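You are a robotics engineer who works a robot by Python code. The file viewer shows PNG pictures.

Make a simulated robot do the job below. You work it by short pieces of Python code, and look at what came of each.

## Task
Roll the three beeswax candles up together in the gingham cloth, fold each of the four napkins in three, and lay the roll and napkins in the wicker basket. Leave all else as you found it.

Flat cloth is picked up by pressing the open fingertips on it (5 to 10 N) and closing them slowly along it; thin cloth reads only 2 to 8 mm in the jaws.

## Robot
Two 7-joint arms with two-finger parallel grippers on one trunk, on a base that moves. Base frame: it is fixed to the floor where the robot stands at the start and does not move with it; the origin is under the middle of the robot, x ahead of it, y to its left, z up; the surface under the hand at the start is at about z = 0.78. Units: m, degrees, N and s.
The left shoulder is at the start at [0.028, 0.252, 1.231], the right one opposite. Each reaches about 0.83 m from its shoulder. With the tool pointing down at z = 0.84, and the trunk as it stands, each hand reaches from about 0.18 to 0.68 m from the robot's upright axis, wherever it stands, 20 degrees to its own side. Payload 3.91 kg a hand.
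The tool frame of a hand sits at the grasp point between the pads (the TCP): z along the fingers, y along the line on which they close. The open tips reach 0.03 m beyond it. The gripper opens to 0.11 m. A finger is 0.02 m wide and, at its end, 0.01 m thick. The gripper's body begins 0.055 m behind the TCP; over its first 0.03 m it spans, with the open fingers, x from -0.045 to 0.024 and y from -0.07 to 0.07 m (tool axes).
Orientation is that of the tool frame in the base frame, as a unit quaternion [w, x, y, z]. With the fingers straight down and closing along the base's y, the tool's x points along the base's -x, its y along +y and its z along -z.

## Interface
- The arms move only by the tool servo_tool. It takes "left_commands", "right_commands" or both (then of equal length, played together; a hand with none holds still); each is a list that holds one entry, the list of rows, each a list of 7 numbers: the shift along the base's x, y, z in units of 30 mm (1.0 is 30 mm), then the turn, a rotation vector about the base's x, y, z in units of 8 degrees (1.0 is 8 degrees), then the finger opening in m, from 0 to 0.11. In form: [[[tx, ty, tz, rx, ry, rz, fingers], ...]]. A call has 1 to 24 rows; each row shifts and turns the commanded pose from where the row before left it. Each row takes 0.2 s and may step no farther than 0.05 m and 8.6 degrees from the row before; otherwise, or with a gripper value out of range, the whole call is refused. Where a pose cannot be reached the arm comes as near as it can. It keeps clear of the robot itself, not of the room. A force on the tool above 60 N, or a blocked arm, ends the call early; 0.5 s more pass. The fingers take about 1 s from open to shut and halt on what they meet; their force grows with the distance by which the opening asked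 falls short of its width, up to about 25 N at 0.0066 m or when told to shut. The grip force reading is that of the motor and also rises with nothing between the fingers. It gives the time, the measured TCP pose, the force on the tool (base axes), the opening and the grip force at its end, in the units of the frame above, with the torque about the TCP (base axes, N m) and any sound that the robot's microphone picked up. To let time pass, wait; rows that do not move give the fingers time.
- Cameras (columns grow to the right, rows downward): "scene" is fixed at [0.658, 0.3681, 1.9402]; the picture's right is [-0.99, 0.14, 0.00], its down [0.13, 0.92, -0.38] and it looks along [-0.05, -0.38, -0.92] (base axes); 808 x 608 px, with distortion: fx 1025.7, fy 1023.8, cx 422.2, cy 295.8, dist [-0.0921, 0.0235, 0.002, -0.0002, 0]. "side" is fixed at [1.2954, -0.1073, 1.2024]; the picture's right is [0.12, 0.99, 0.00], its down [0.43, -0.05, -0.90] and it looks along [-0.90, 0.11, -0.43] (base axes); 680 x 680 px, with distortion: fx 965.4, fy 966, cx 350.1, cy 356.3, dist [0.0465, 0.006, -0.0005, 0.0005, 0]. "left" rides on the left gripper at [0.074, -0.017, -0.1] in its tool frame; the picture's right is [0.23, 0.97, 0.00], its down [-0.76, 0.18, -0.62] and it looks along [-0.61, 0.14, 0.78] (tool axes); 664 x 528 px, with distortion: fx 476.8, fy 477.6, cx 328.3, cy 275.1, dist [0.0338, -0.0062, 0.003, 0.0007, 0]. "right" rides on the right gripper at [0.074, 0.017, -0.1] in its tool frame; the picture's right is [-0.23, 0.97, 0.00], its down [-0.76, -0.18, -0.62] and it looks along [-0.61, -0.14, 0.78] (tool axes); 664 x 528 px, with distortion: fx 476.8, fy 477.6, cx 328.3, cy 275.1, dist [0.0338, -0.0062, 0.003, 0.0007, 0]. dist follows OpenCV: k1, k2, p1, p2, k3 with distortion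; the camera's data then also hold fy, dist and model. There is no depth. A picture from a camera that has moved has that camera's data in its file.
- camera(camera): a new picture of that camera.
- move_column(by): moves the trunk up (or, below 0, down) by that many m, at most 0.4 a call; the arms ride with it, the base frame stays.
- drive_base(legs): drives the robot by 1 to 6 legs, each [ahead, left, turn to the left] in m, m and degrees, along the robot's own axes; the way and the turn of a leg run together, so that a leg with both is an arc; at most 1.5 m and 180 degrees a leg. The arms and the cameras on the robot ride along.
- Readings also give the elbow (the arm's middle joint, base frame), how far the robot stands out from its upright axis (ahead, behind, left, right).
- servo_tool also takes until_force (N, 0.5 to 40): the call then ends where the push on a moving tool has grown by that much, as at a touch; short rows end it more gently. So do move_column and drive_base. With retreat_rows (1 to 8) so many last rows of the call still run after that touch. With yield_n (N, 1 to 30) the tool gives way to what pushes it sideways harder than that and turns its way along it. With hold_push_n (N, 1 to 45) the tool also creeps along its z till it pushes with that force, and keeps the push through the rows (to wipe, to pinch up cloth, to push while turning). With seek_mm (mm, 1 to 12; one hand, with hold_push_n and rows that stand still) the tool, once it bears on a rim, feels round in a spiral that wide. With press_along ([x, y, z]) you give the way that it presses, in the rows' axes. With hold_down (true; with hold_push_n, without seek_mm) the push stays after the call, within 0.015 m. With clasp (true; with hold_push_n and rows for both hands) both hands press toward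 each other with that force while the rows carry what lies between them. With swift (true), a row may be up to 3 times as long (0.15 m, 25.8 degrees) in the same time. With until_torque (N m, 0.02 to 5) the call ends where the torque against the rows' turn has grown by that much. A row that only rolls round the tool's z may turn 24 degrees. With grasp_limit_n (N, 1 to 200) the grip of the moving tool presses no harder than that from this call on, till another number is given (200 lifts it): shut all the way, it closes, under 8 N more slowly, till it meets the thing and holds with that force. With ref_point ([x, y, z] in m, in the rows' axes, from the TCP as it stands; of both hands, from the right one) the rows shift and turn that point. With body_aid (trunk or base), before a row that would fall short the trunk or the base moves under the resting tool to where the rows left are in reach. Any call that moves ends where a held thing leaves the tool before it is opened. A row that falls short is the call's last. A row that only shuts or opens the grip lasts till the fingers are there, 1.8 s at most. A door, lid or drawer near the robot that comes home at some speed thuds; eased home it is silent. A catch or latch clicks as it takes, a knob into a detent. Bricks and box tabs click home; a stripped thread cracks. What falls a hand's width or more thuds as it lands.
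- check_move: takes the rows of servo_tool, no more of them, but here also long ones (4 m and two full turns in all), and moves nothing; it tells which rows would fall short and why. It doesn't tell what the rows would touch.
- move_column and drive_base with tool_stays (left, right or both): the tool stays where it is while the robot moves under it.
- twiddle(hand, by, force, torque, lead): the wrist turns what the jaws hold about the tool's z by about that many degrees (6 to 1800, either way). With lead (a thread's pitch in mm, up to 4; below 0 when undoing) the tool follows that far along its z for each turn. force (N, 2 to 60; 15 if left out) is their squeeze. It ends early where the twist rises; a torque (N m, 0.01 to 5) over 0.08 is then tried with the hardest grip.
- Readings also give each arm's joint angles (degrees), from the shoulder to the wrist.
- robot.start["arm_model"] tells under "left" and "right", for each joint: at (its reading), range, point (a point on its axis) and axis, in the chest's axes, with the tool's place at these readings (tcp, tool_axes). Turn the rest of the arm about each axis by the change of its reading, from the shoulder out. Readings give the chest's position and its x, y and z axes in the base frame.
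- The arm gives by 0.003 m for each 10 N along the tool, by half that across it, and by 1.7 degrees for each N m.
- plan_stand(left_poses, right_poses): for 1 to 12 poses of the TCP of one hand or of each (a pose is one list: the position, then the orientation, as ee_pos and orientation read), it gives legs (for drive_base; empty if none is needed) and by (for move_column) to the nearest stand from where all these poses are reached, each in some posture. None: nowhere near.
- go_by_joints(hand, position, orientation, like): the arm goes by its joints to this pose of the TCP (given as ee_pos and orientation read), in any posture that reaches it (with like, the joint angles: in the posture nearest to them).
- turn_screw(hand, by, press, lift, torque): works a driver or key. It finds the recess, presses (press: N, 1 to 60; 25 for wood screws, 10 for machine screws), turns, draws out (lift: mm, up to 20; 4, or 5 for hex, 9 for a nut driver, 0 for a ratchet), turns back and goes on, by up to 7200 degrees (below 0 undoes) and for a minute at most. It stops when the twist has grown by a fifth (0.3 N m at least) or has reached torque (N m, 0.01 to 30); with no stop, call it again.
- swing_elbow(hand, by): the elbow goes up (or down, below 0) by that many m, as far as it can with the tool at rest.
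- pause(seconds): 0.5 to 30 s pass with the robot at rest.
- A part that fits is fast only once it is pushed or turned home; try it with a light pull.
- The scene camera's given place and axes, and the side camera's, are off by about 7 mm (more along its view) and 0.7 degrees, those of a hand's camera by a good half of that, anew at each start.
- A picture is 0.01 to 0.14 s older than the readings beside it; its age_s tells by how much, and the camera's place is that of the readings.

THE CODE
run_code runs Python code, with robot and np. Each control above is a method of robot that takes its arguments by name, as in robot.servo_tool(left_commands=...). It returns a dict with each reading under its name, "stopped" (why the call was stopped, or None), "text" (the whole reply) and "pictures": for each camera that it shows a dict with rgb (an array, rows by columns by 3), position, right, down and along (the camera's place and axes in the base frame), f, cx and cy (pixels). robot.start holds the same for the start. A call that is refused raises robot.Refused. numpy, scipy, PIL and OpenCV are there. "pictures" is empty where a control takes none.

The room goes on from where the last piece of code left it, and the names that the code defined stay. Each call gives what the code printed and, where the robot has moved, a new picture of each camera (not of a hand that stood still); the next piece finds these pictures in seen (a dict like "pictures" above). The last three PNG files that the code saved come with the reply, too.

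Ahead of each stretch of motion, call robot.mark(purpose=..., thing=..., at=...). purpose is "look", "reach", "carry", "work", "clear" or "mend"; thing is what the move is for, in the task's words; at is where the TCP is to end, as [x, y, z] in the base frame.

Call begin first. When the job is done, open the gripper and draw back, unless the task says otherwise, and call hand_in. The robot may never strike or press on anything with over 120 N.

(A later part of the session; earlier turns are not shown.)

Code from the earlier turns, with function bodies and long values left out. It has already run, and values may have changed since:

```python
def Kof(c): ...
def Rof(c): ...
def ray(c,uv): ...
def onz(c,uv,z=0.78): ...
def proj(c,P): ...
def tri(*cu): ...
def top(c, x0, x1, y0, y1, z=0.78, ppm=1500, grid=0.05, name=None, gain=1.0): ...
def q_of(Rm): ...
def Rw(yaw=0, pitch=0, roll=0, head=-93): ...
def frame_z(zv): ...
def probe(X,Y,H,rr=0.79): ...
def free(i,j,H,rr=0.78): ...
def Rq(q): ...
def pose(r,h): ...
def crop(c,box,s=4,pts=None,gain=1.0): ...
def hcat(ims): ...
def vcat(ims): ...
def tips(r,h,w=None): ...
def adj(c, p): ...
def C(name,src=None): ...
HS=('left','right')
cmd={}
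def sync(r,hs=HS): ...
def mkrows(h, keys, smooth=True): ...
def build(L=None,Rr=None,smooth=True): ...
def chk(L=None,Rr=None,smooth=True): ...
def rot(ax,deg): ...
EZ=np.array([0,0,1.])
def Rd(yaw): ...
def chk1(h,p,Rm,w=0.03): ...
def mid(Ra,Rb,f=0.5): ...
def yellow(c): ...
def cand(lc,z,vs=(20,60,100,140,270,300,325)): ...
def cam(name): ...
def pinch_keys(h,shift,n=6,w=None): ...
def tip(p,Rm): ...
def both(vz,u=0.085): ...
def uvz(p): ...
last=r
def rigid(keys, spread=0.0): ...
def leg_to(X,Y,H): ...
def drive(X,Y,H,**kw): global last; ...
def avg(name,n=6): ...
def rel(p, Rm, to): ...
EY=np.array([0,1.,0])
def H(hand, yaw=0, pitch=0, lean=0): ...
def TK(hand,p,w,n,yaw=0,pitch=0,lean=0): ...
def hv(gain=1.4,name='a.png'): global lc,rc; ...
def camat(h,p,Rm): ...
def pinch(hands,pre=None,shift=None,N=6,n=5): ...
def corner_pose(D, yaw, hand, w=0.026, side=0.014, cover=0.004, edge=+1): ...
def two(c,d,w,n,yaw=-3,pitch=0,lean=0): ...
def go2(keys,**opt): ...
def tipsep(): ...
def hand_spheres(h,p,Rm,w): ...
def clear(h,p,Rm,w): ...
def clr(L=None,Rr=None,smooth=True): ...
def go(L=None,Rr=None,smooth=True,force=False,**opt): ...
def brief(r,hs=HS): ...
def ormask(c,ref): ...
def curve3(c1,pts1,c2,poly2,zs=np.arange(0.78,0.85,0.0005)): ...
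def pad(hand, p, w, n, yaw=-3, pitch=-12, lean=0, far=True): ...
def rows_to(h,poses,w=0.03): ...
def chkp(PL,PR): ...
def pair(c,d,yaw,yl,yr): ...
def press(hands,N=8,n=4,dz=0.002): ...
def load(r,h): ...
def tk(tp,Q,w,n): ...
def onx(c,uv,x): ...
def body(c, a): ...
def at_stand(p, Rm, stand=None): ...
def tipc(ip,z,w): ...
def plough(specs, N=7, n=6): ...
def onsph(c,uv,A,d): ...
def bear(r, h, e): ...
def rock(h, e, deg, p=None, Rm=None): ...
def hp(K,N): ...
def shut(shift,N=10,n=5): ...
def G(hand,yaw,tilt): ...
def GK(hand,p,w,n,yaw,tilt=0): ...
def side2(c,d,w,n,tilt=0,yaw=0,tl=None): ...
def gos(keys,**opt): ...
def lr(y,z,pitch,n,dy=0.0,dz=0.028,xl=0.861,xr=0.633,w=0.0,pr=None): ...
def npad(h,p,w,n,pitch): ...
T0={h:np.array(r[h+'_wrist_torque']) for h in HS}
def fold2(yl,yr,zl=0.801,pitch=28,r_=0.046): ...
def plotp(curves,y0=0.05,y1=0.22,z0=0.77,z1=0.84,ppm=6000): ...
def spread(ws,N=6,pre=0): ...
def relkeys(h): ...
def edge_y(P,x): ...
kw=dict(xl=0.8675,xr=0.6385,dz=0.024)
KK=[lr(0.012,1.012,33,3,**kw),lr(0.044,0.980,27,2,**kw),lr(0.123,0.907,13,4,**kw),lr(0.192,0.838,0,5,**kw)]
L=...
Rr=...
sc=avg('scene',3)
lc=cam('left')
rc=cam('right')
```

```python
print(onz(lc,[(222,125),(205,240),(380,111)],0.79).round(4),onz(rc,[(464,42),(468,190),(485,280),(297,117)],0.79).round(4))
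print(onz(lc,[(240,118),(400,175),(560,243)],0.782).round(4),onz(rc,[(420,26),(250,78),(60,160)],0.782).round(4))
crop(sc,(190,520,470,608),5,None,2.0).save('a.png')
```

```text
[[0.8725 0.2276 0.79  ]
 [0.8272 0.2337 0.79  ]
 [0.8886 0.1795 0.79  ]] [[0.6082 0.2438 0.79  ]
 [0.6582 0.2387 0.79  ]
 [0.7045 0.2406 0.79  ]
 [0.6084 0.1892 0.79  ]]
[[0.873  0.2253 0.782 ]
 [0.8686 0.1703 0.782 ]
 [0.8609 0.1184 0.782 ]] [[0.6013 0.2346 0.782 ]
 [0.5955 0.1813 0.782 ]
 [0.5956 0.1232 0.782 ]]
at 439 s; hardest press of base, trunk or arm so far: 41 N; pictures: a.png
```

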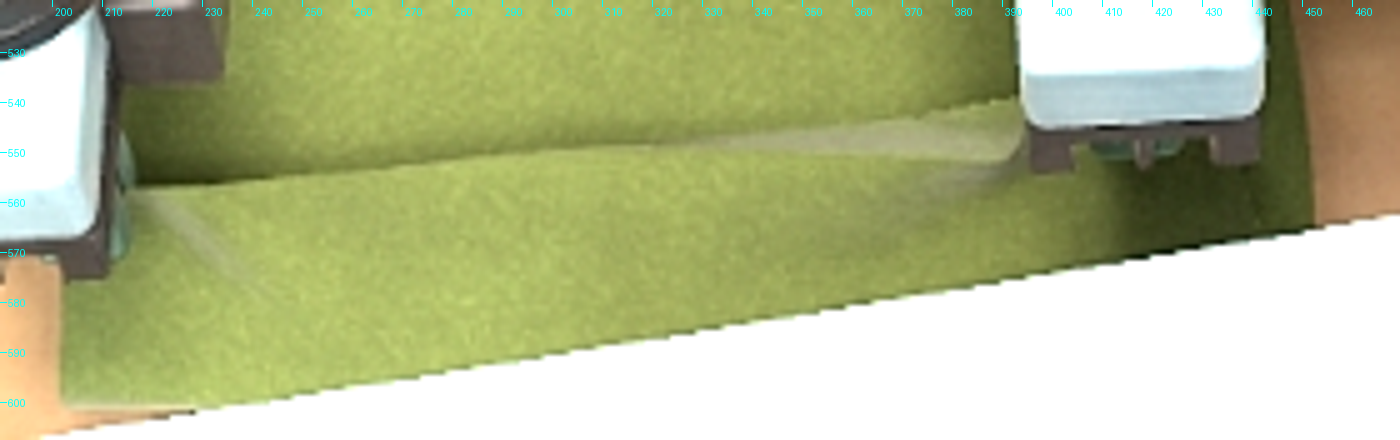

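```python
L=[TK('left',[0.8635,0.187,0.812],0.0,2,-5,-2),TK('left',[0.864,0.190,0.808],0.0,1,-5,6),TK('left',[0.8645,0.198,0.793],0.0,2,-5,10)]
Rr=[TK('right',[0.635,0.202,0.818],0.0,2,-5,-2),TK('right',[0.6355,0.209,0.813],0.0,1,-5,6),TK('right',[0.6365,0.218,0.793],0.0,2,-5,10)]
r=go(L,Rr)
sd=cam('side'); sc=avg('scene',3); lc=cam('left'); rc=cam('right')
hcat([crop(lc,(120,0,620,330),1.6,None,2.0),crop(rc,(60,0,560,330),1.6,None,2.0)]).save('b.png')
crop(sc,(190,520,470,608),5,None,2.0).save('a.png')
```

```text
left [0.8654, 0.2027, 0.8226] w 0.0021 gf 22.8 F [-0.6, -0.6, -0.3] elb [1.14, 0.25, 1.16] q [79, 34, -118, 114, 48, -64, 3]
  right [0.6375, 0.2226, 0.8232] w 0.002 gf 24.9 F [1.0, 0.0, 0.4] elb [0.34, 0.3, 1.07] q [59, 28, -95, 111, 40, -82, 1]
  t 440.9 
  wall 4.9
at 441 s; hardest press of base, trunk or arm so far: 41 N; pictures: scene, right, left, side, b.png, a.png
```

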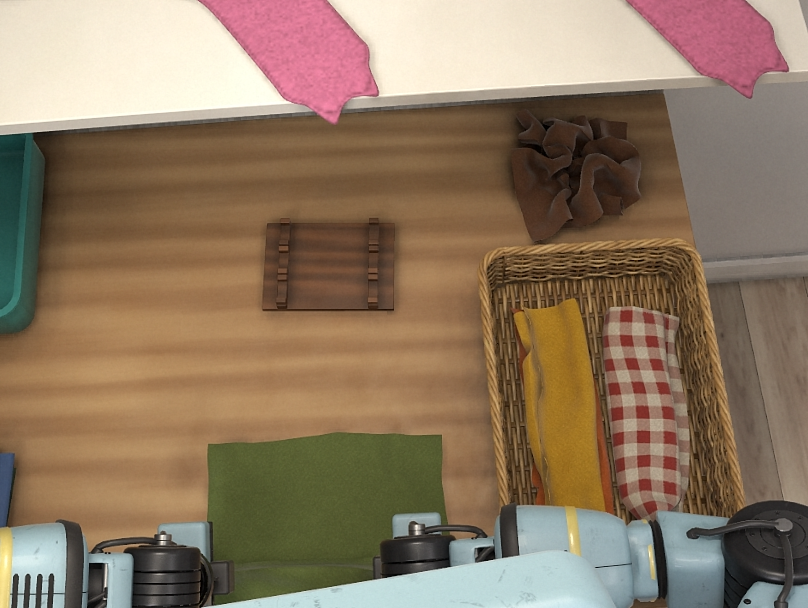

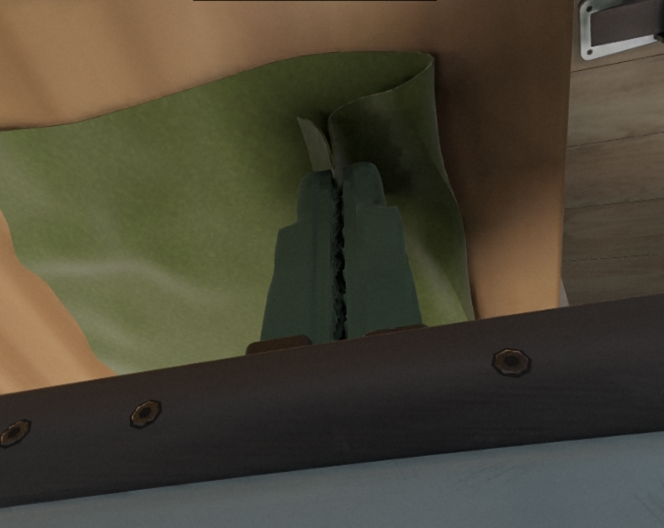

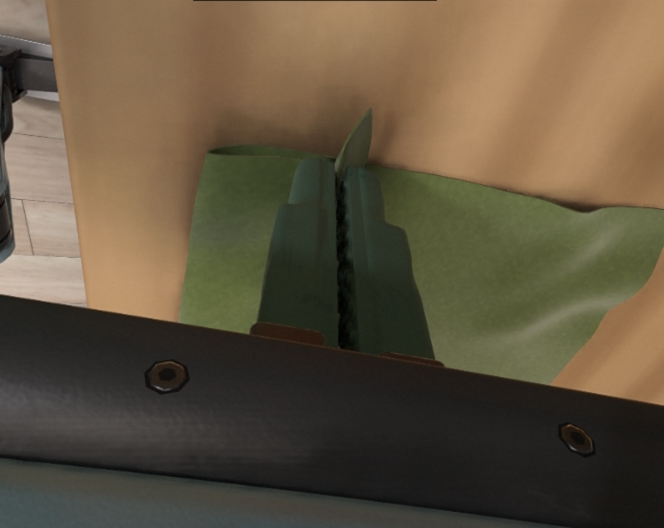

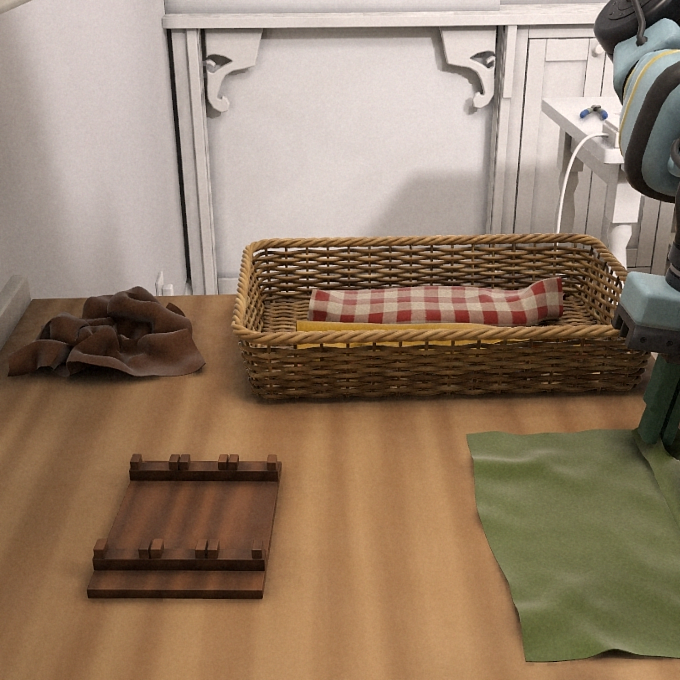

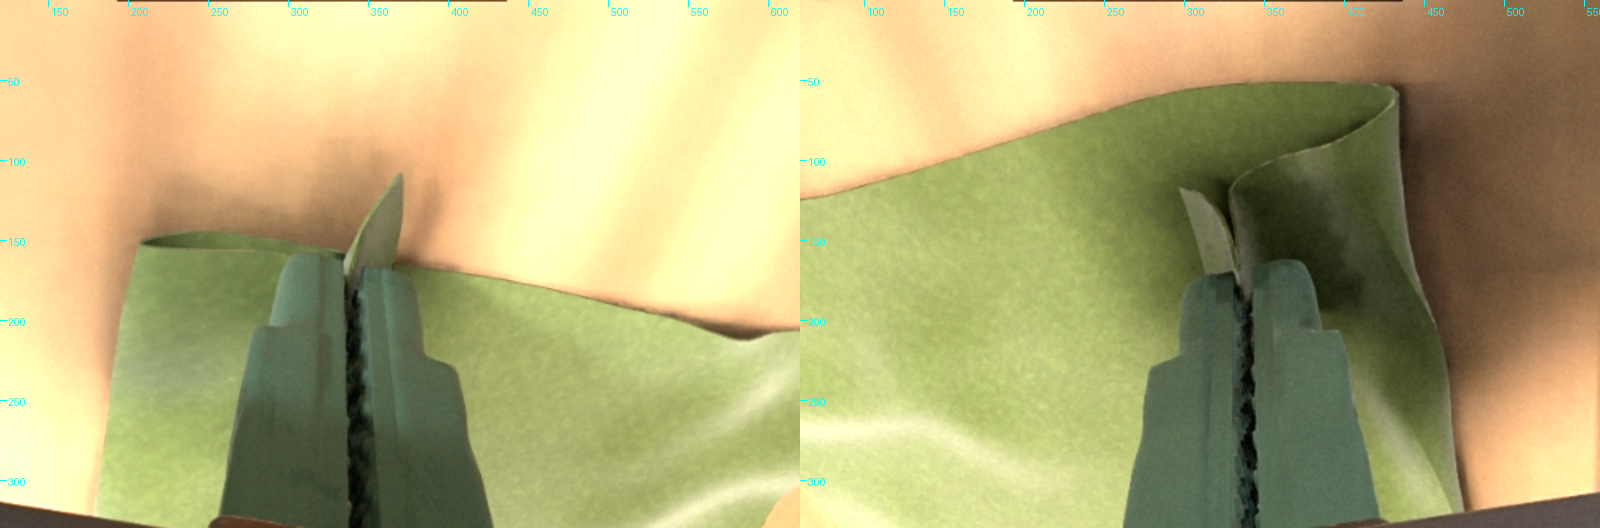

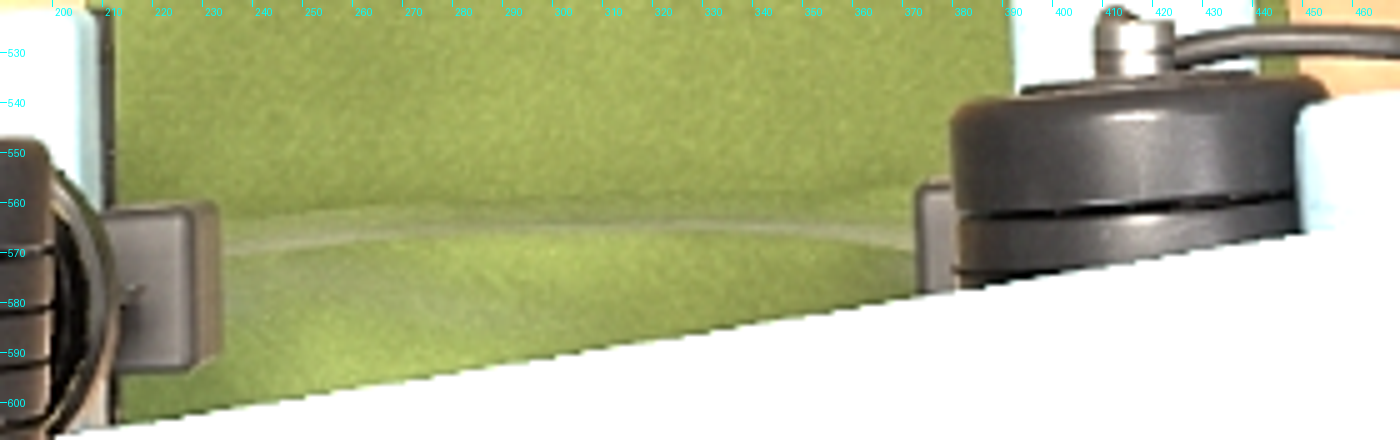

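```python
robot.mark(purpose='reach',thing='green napkin',at=[0.835,0.078,0.812])
d5=rot(EZ,-5)@EY
K={}
for h,c in (('left',[0.836,0.079]),('right',[0.617,0.097])):
    p,Rm,_=cmd[h]; t=p+0.03*Rm[:,2]
    K[h]=[TK(h,t-d5*0.016+0.003*EZ,0.034,3,-5,10),TK(h,t-d5*0.024+0.022*EZ,0.034,2,-5,7),TK(h,[c[0],c[1],0.822],0.034,6,-5,0)]
r=go(K['left'],K['right'])
sd=cam('side'); sc=avg('scene',3); lc=cam('left'); rc=cam('right')
hcat([crop(lc,(0,0,500,330),1.6,None,2.0),crop(rc,(164,0,664,330),1.6,None,2.0)]).save('b.png')
top(sc,0.55,1.0,-0.0,0.3,0.785,2000,gain=1.7).save('a.png')
```

```text
left [0.836, 0.0791, 0.8526] w 0.0344 gf 0.0 F [-0.7, -0.5, 0.2] elb [1.08, 0.21, 1.18] q [84, 22, -111, 84, 80, -64, -28]
  right [0.617, 0.0963, 0.8538] w 0.034 gf 0.2 F [0.6, 0.1, -0.1] elb [0.37, 0.26, 1.11] q [68, 24, -86, 85, 64, -80, -24]
  t 443.6 
  wall 4.6
at 444 s; hardest press of base, trunk or arm so far: 41 N; pictures: scene, right, left, side, b.png, a.png
```

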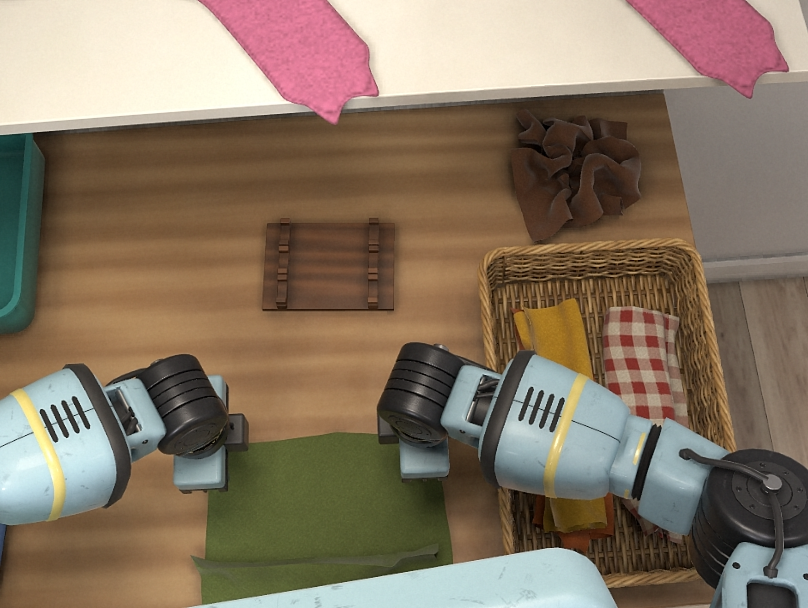

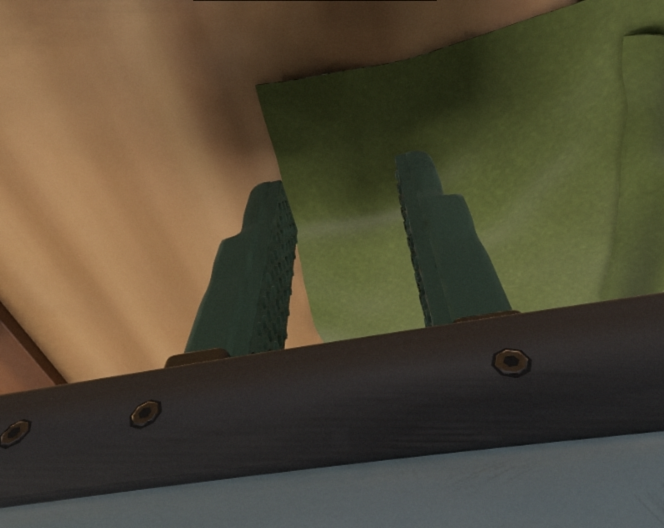

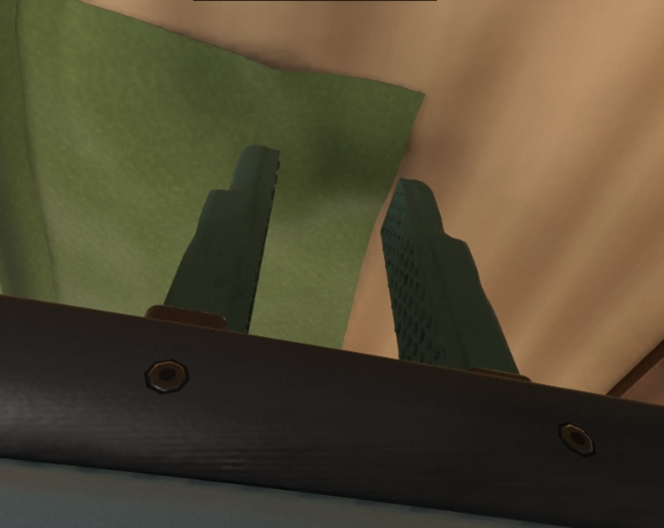

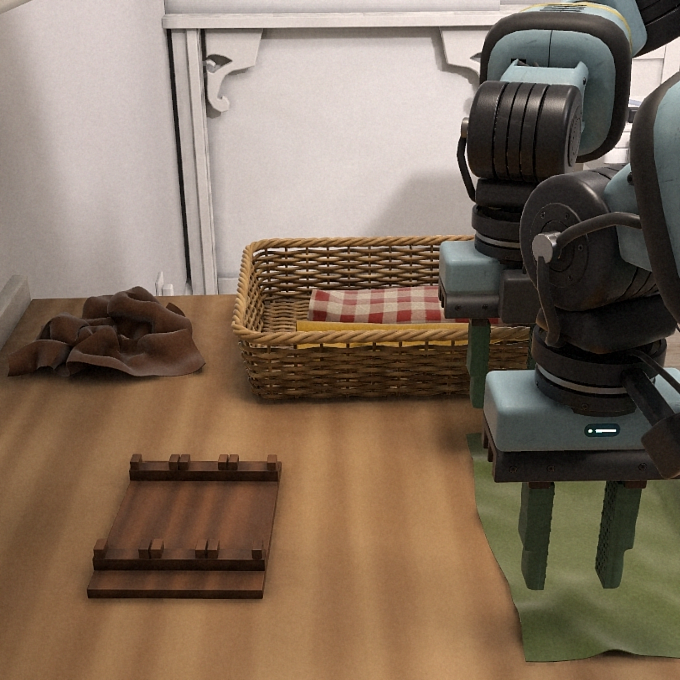

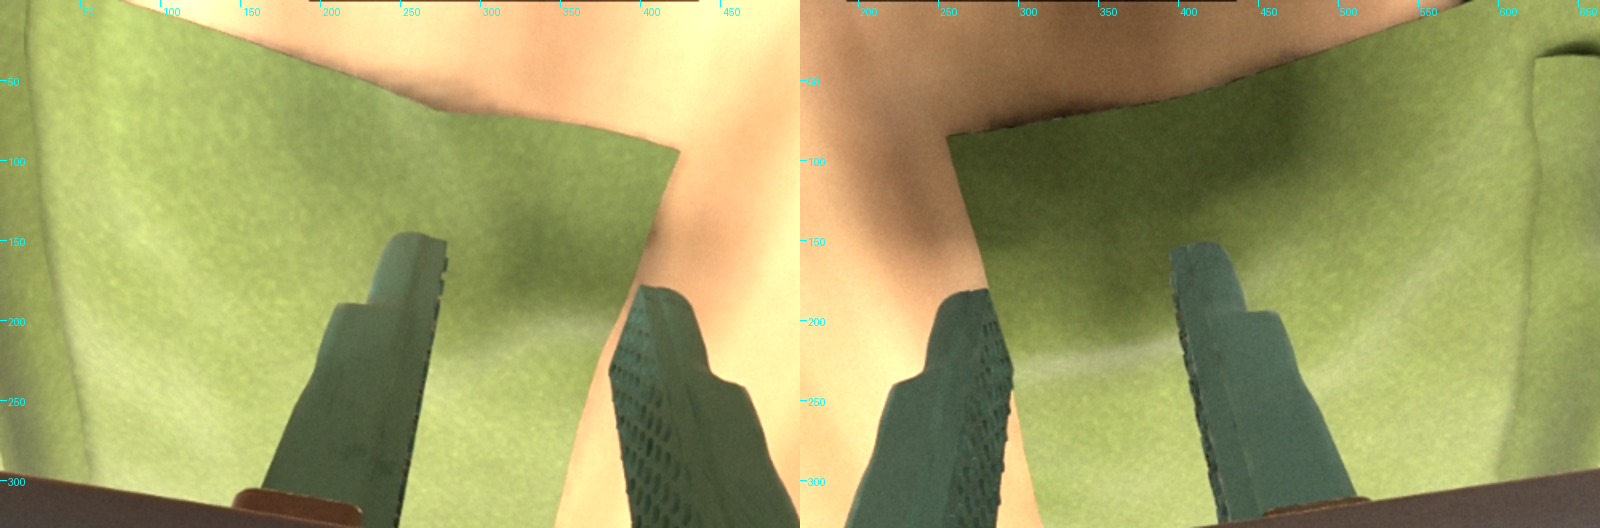

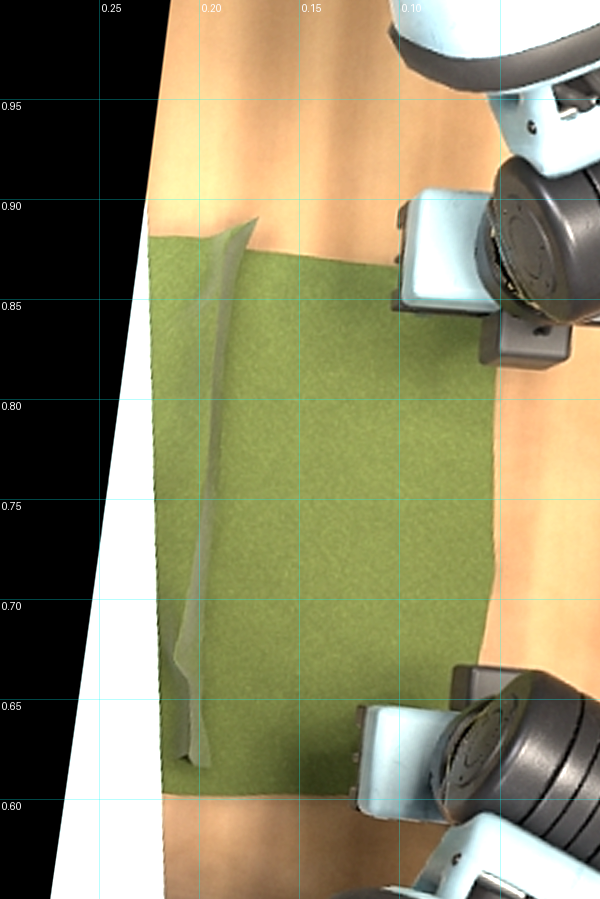

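```python
sc=avg('scene',8); crop(sc,(180,520,470,608),5.2,None,2.2).save('a.png')
lc=avg('left'); rc=avg('right')
hcat([crop(lc,(0,0,200,300),3,None,2.4),crop(rc,(480,0,664,300),3,None,2.4)]).save('b.png')
print(onz(lc,[(18,10),(24,150),(48,250),(425,94)],0.783).round(4),onz(rc,[(624,37),(622,150),(603,280),(256,84)],0.783).round(4))
```

```text
[[0.8625 0.1808 0.783 ]
 [0.8151 0.1905 0.783 ]
 [0.7693 0.1917 0.783 ]
 [0.8569 0.0501 0.783 ]] [[0.611  0.1952 0.783 ]
 [0.653  0.1973 0.783 ]
 [0.719  0.1931 0.783 ]
 [0.5875 0.074  0.783 ]]
at 444 s; hardest press of base, trunk or arm so far: 41 N; pictures: a.png, b.png
```

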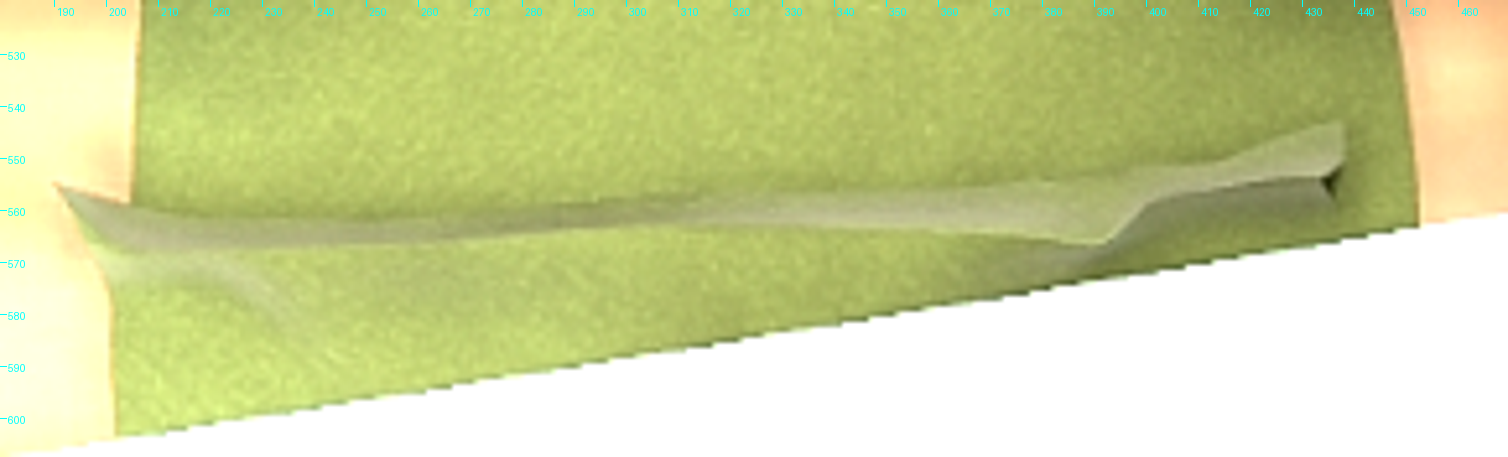

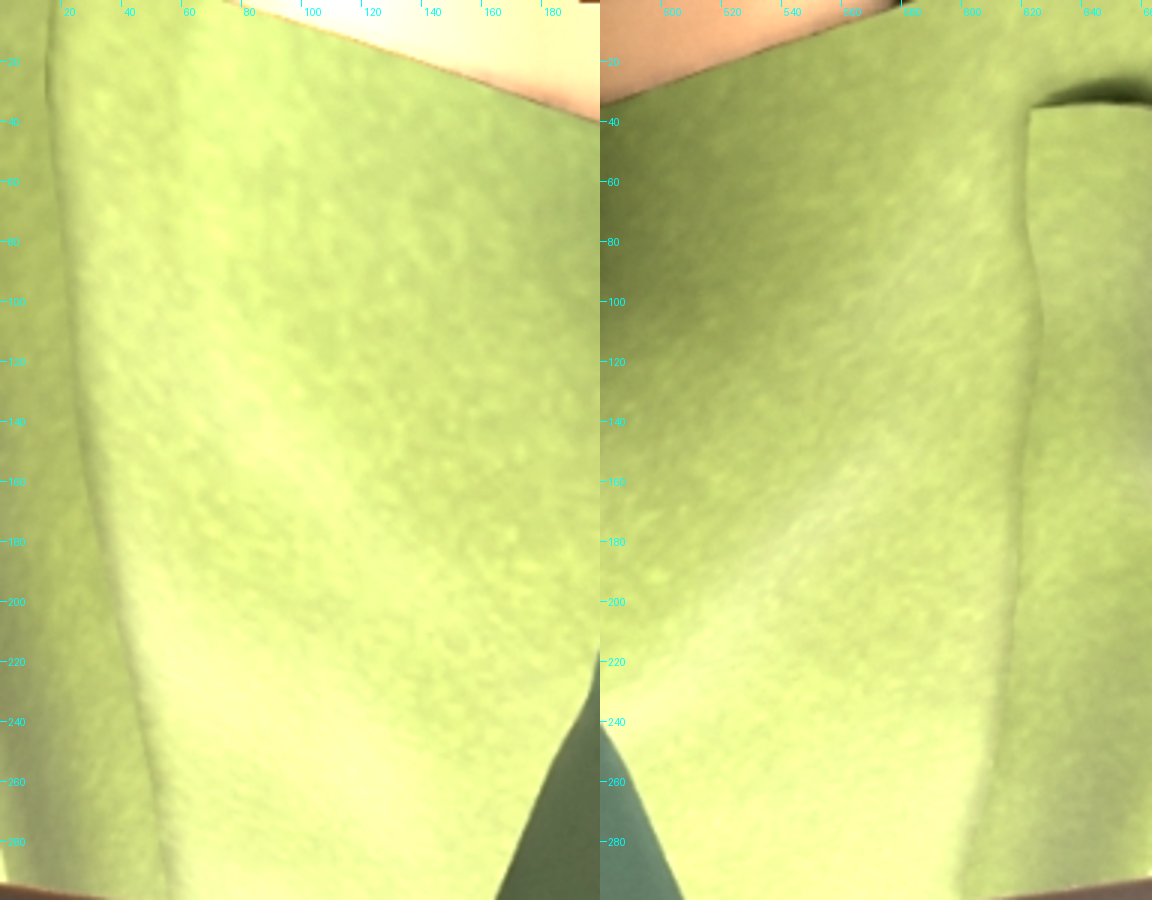

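```python
robot.mark(purpose='work',thing='green napkin',at=[0.83,0.195,0.812])
sync(last); cmd['left'][2]=cmd['right'][2]=0.034
FP={'left':np.array([0.828,0.195,0]),'right':np.array([0.655,0.2045,0])}
d3=rot(EZ,-3)@EY; w0=0.028
K={h:[TK(h,FP[h]+d3*w0/2+0.815*EZ,w0,4,-3,0),TK(h,FP[h]+d3*w0/2+0.7855*EZ,w0,3,-3,0)] for h in HS}
r=go(K['left'],K['right'])
for h in HS: T0[h]=np.array(last[h+'_wrist_torque'])
r=press(HS,7,3)
for h in HS: print(h,bear(r,h,d3))
hv(2.2,'a.png')
```

```text
left [0.8295, 0.2088, 0.8151] w 0.0284 gf 0.1 F [-0.7, -0.6, -0.1] elb [1.1, 0.23, 1.15] q [79, 26, -116, 106, 63, -63, -1]
  right [0.656, 0.2183, 0.8146] w 0.0281 gf 0.1 F [0.7, 0.1, 0.2] elb [0.37, 0.29, 1.07] q [60, 24, -92, 103, 52, -82, -6]
  t 445.6 
  wall 3.1
  left [0.8295, 0.2086, 0.8113] w 0.0283 gf 0.1 F [1.3, -0.8, 9.9] elb [1.1, 0.23, 1.15] q [79, 26, -116, 105, 63, -63, -2]
  right [0.6563, 0.2183, 0.8106] w 0.0281 gf 0.1 F [-1.7, 0.1, 11.3] elb [0.37, 0.29, 1.07] q [59, 24, -93, 102, 52, -81, -7]
  t 446.5 
  wall 2.6
left F [ 1.3 -0.8  9.9] T [ 0.08 -0.19  0.02] load at dx,dy 0.0153 0.0105
right F [-1.7  0.1 11.3] T [0.03 0.16 0.  ] load at dx,dy -0.0096 0.0024
left 0.0006202315499978776
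right 0.003320795425185098
at 447 s; hardest press of base, trunk or arm so far: 41 N; pictures: scene, right, left, side, a.png
```

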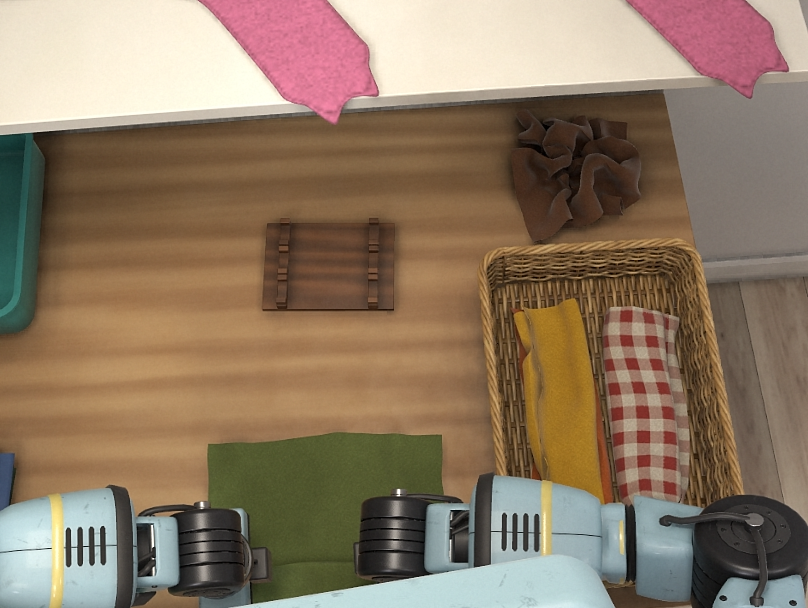

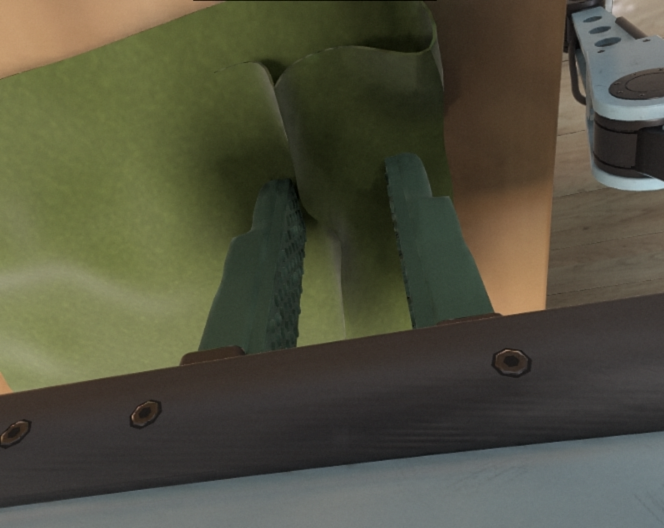

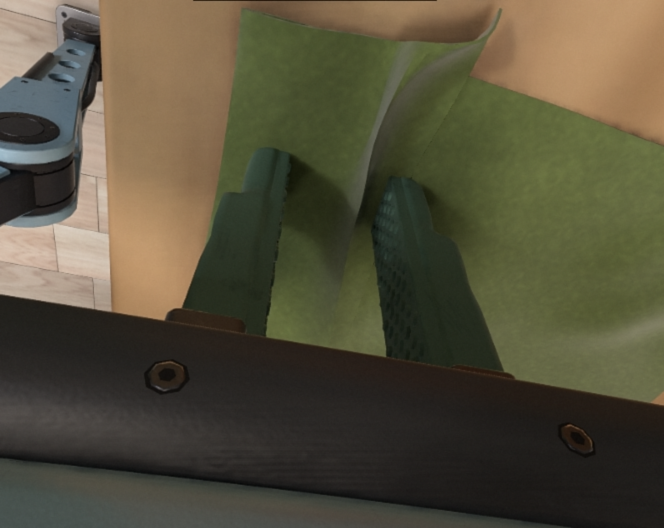

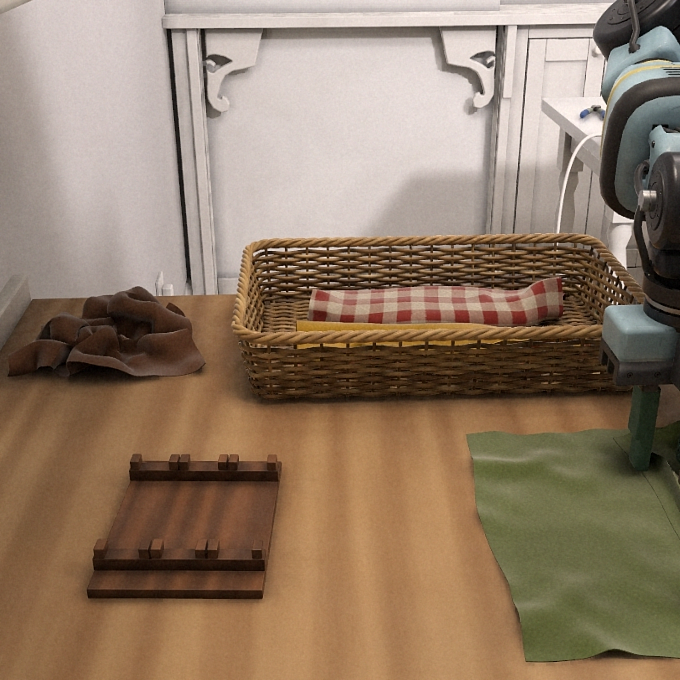

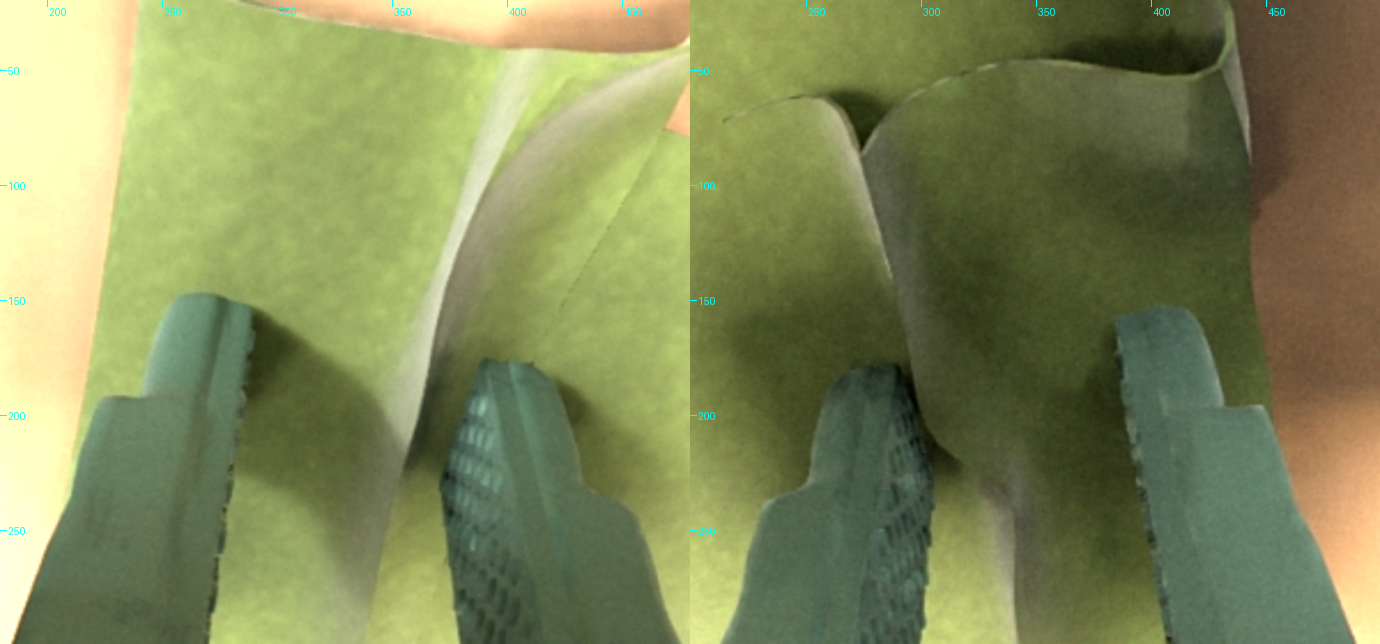

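```python
K={h:[(cmd[h][0]-d3*0.014,None,0.056,5)] for h in HS}
r=hp(K,7)
hv(2.2,'c.png')
robot.mark(purpose='reach',thing='green napkin',at=[0.835,0.078,0.812])
K={}
for h,c in (('left',[0.836,0.079]),('right',[0.617,0.097])):
    K[h]=[(cmd[h][0]+0.016*EZ-0.004*EY,None,0.056,2),TK(h,[c[0],c[1],0.812],0.034,5,-5,0)]
r=go(K['left'],K['right'])
sd=cam('side'); sc=avg('scene',3); lc=cam('left'); rc=cam('right')
hcat([crop(lc,(0,0,500,330),1.6,None,2.0),crop(rc,(164,0,664,330),1.6,None,2.0)]).save('b.png')
top(sc,0.55,1.0,-0.0,0.3,0.785,2000,gain=1.7).save('a.png')
```

```text
left [0.8286, 0.1961, 0.8112] w 0.056 gf 0.0 F [-0.6, 1.0, 5.1] elb [1.09, 0.23, 1.15] q [79, 26, -116, 103, 65, -63, -4]
  right [0.6559, 0.2058, 0.8106] w 0.0555 gf 0.0 F [0.8, 1.7, 5.4] elb [0.37, 0.29, 1.07] q [60, 24, -92, 100, 53, -80, -9]
  t 447.9 
  wall 4.6
  off right [-0.6 -1.6 -1.3] 0.5
  left [0.8359, 0.0778, 0.8419] w 0.0339 gf 0.1 F [-0.9, -0.5, 0.0] elb [1.07, 0.21, 1.18] q [83, 22, -111, 82, 80, -64, -28]
  right [0.6164, 0.0954, 0.8407] w 0.0338 gf 0.1 F [0.5, 0.1, 0.3] elb [0.37, 0.27, 1.1] q [66, 23, -86, 83, 62, -80, -25]
  t 450.3 
  wall 3.1
at 450 s; hardest press of base, trunk or arm so far: 41 N; pictures: scene, right, left, side, c.png, b.png, a.png
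```

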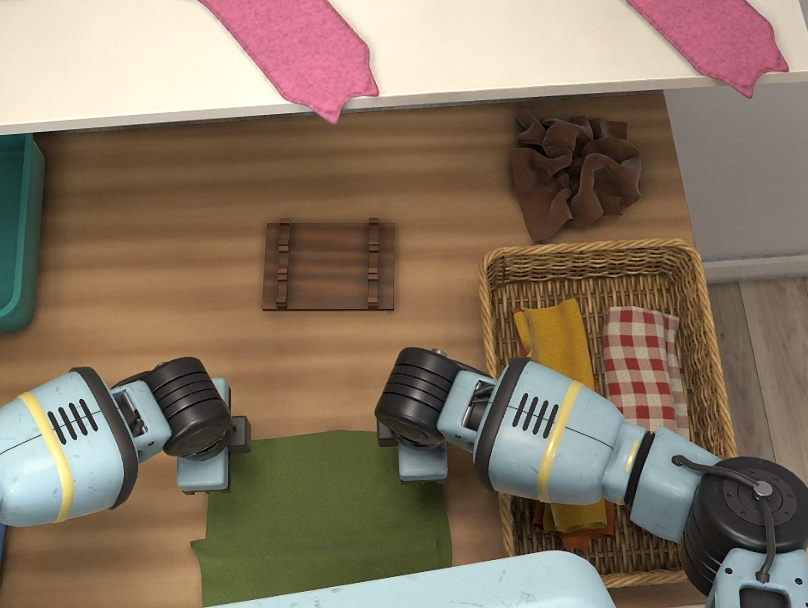

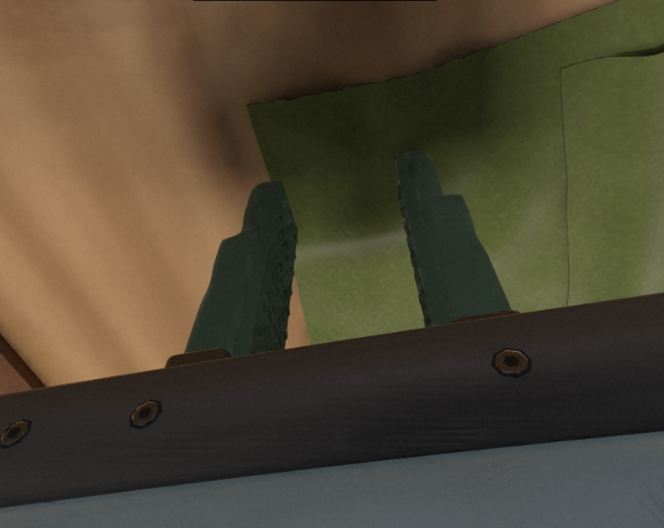

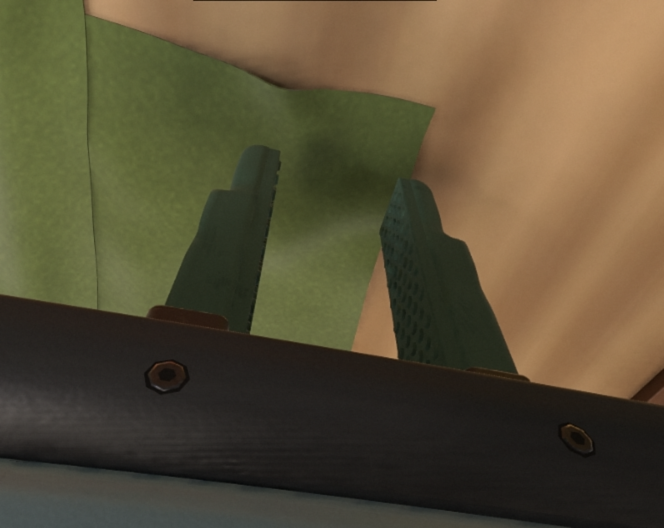

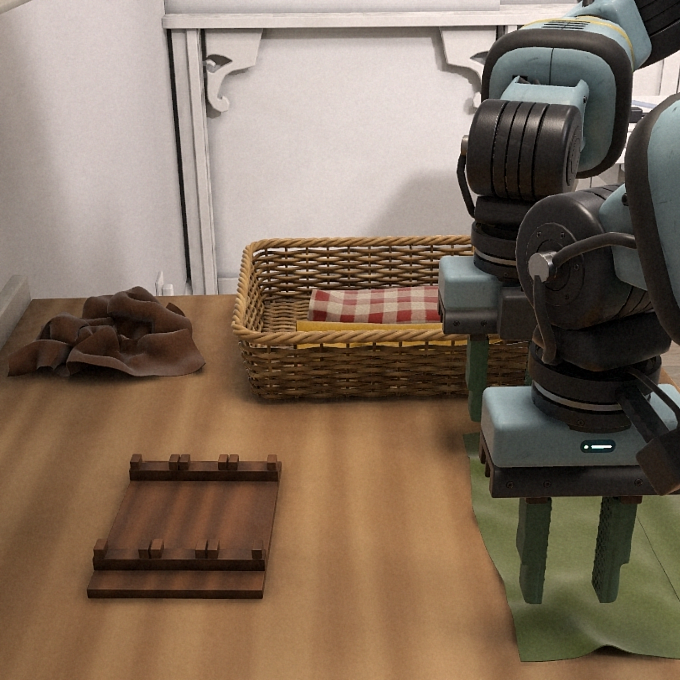

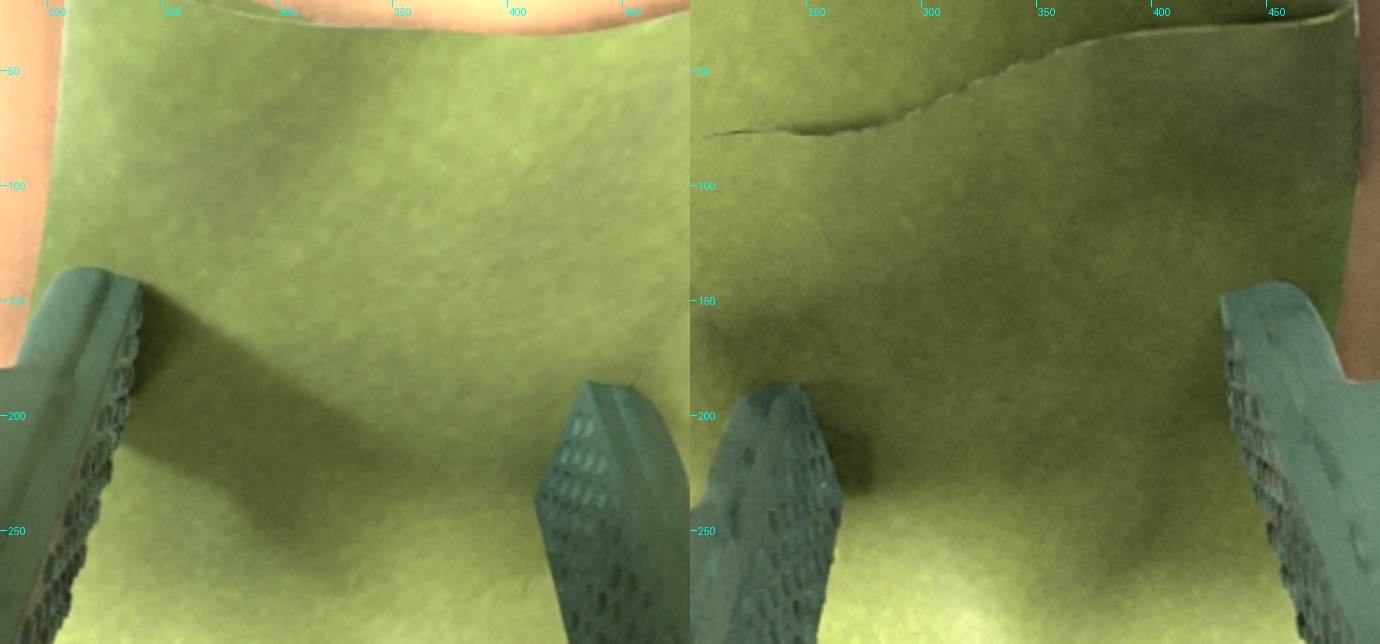

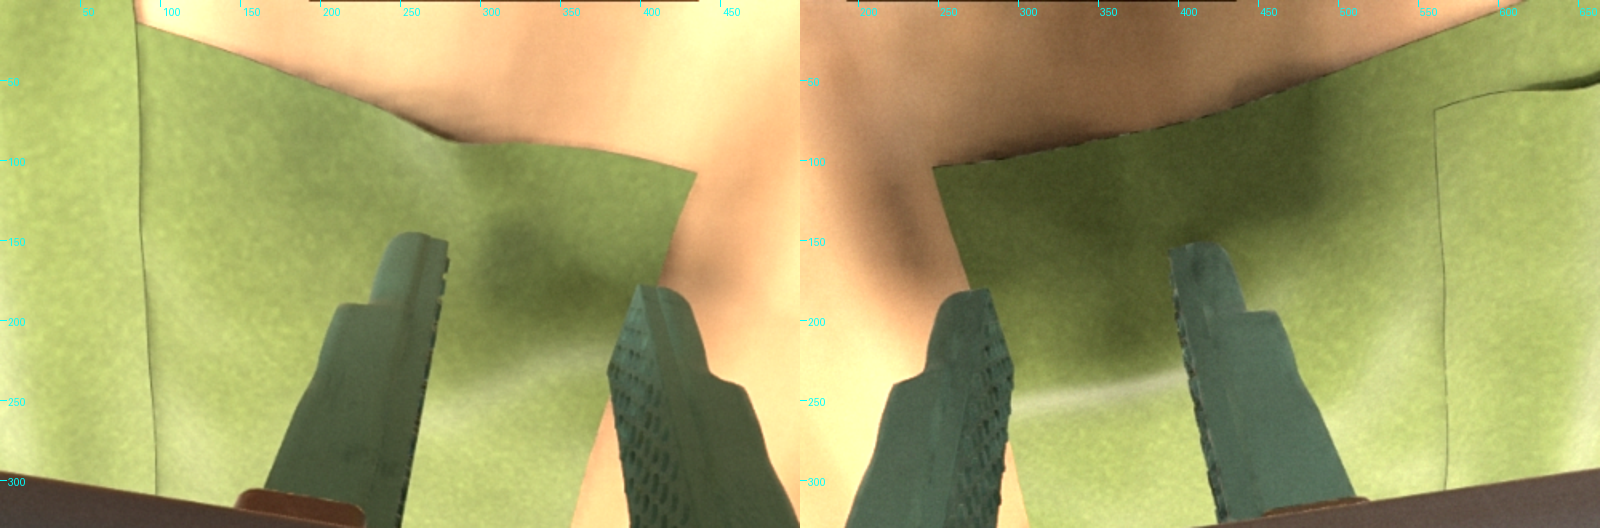

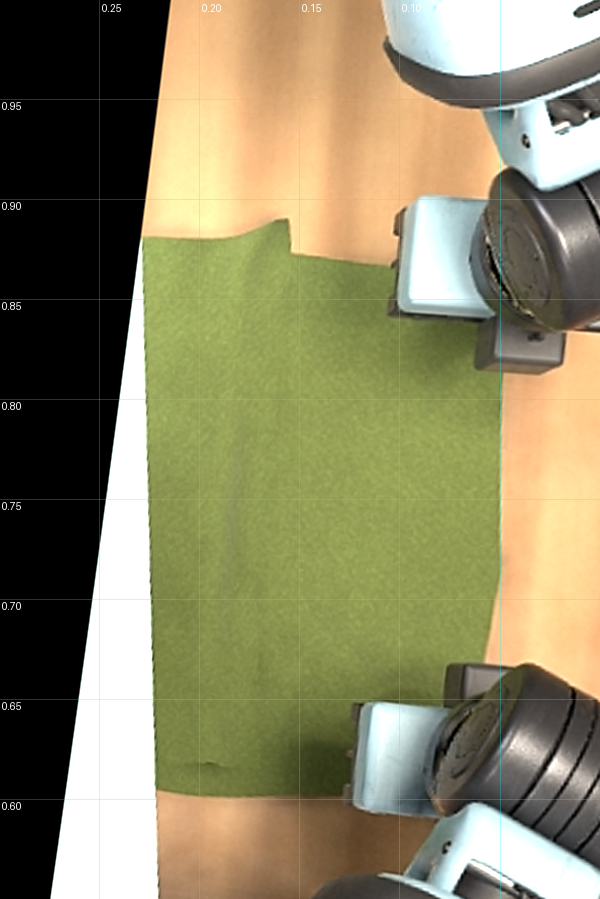

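```python
A=onz(lc,[(435,107),(414,172),(380,262),(87,100)],0.782); B=onz(rc,[(247,104),(268,177),(297,285),(563,150)],0.782); print(A.round(4),B.round(4))
sync(last); cmd['left'][2]=cmd['right'][2]=0.034
xl=A[0,0]-0.030; xr=B[0,0]+0.029
yl=edge_y(A,xl); yr=edge_y(B,xr); print(xl,yl,xr,yr)
r=go([TK('left',np.array([xl,yl,0.784])+d5*0.023,0.034,3,-4)],[TK('right',np.array([xr,yr,0.784])+d5*0.023,0.034,3,-7)])
r=pinch(HS,None,{'left':d5*0.010,'right':d5*0.010},N=8)
hv(2.0,'a.png')
```

```text
[[0.8564 0.0471 0.782 ]
 [0.8329 0.0479 0.782 ]
 [0.7918 0.0515 0.782 ]
 [0.8418 0.1595 0.782 ]] [[0.5883 0.0705 0.782 ]
 [0.6154 0.0668 0.782 ]
 [0.6675 0.0589 0.782 ]
 [0.6382 0.1706 0.782 ]]
0.8264040051418124 0.04849564126026158 0.6172945274064037 0.06655222463482785
  left [0.828, 0.071, 0.8142] w 0.0339 gf 0.0 F [-0.7, -0.6, -0.1] elb [1.06, 0.22, 1.15] q [80, 18, -110, 75, 80, -62, -30]
  right [0.6197, 0.0897, 0.8141] w 0.0338 gf 0.1 F [0.7, 0.0, 0.2] elb [0.38, 0.27, 1.09] q [64, 20, -86, 78, 61, -77, -26]
  t 451.5 
  wall 1.6
  left [0.8283, 0.0797, 0.8104] w 0.002 gf 24.8 F [-0.4, -2.4, 9.5] elb [1.06, 0.22, 1.15] q [79, 19, -110, 77, 78, -61, -28]
  right [0.6199, 0.0972, 0.8098] w 0.002 gf 25.3 F [0.3, -2.2, 8.4] elb [0.38, 0.27, 1.09] q [63, 21, -86, 79, 61, -76, -25]
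  t 454.1 
  wall 7.4
at 454 s; hardest press of base, trunk or arm so far: 41 N; pictures: scene, right, left, side, a.png
```

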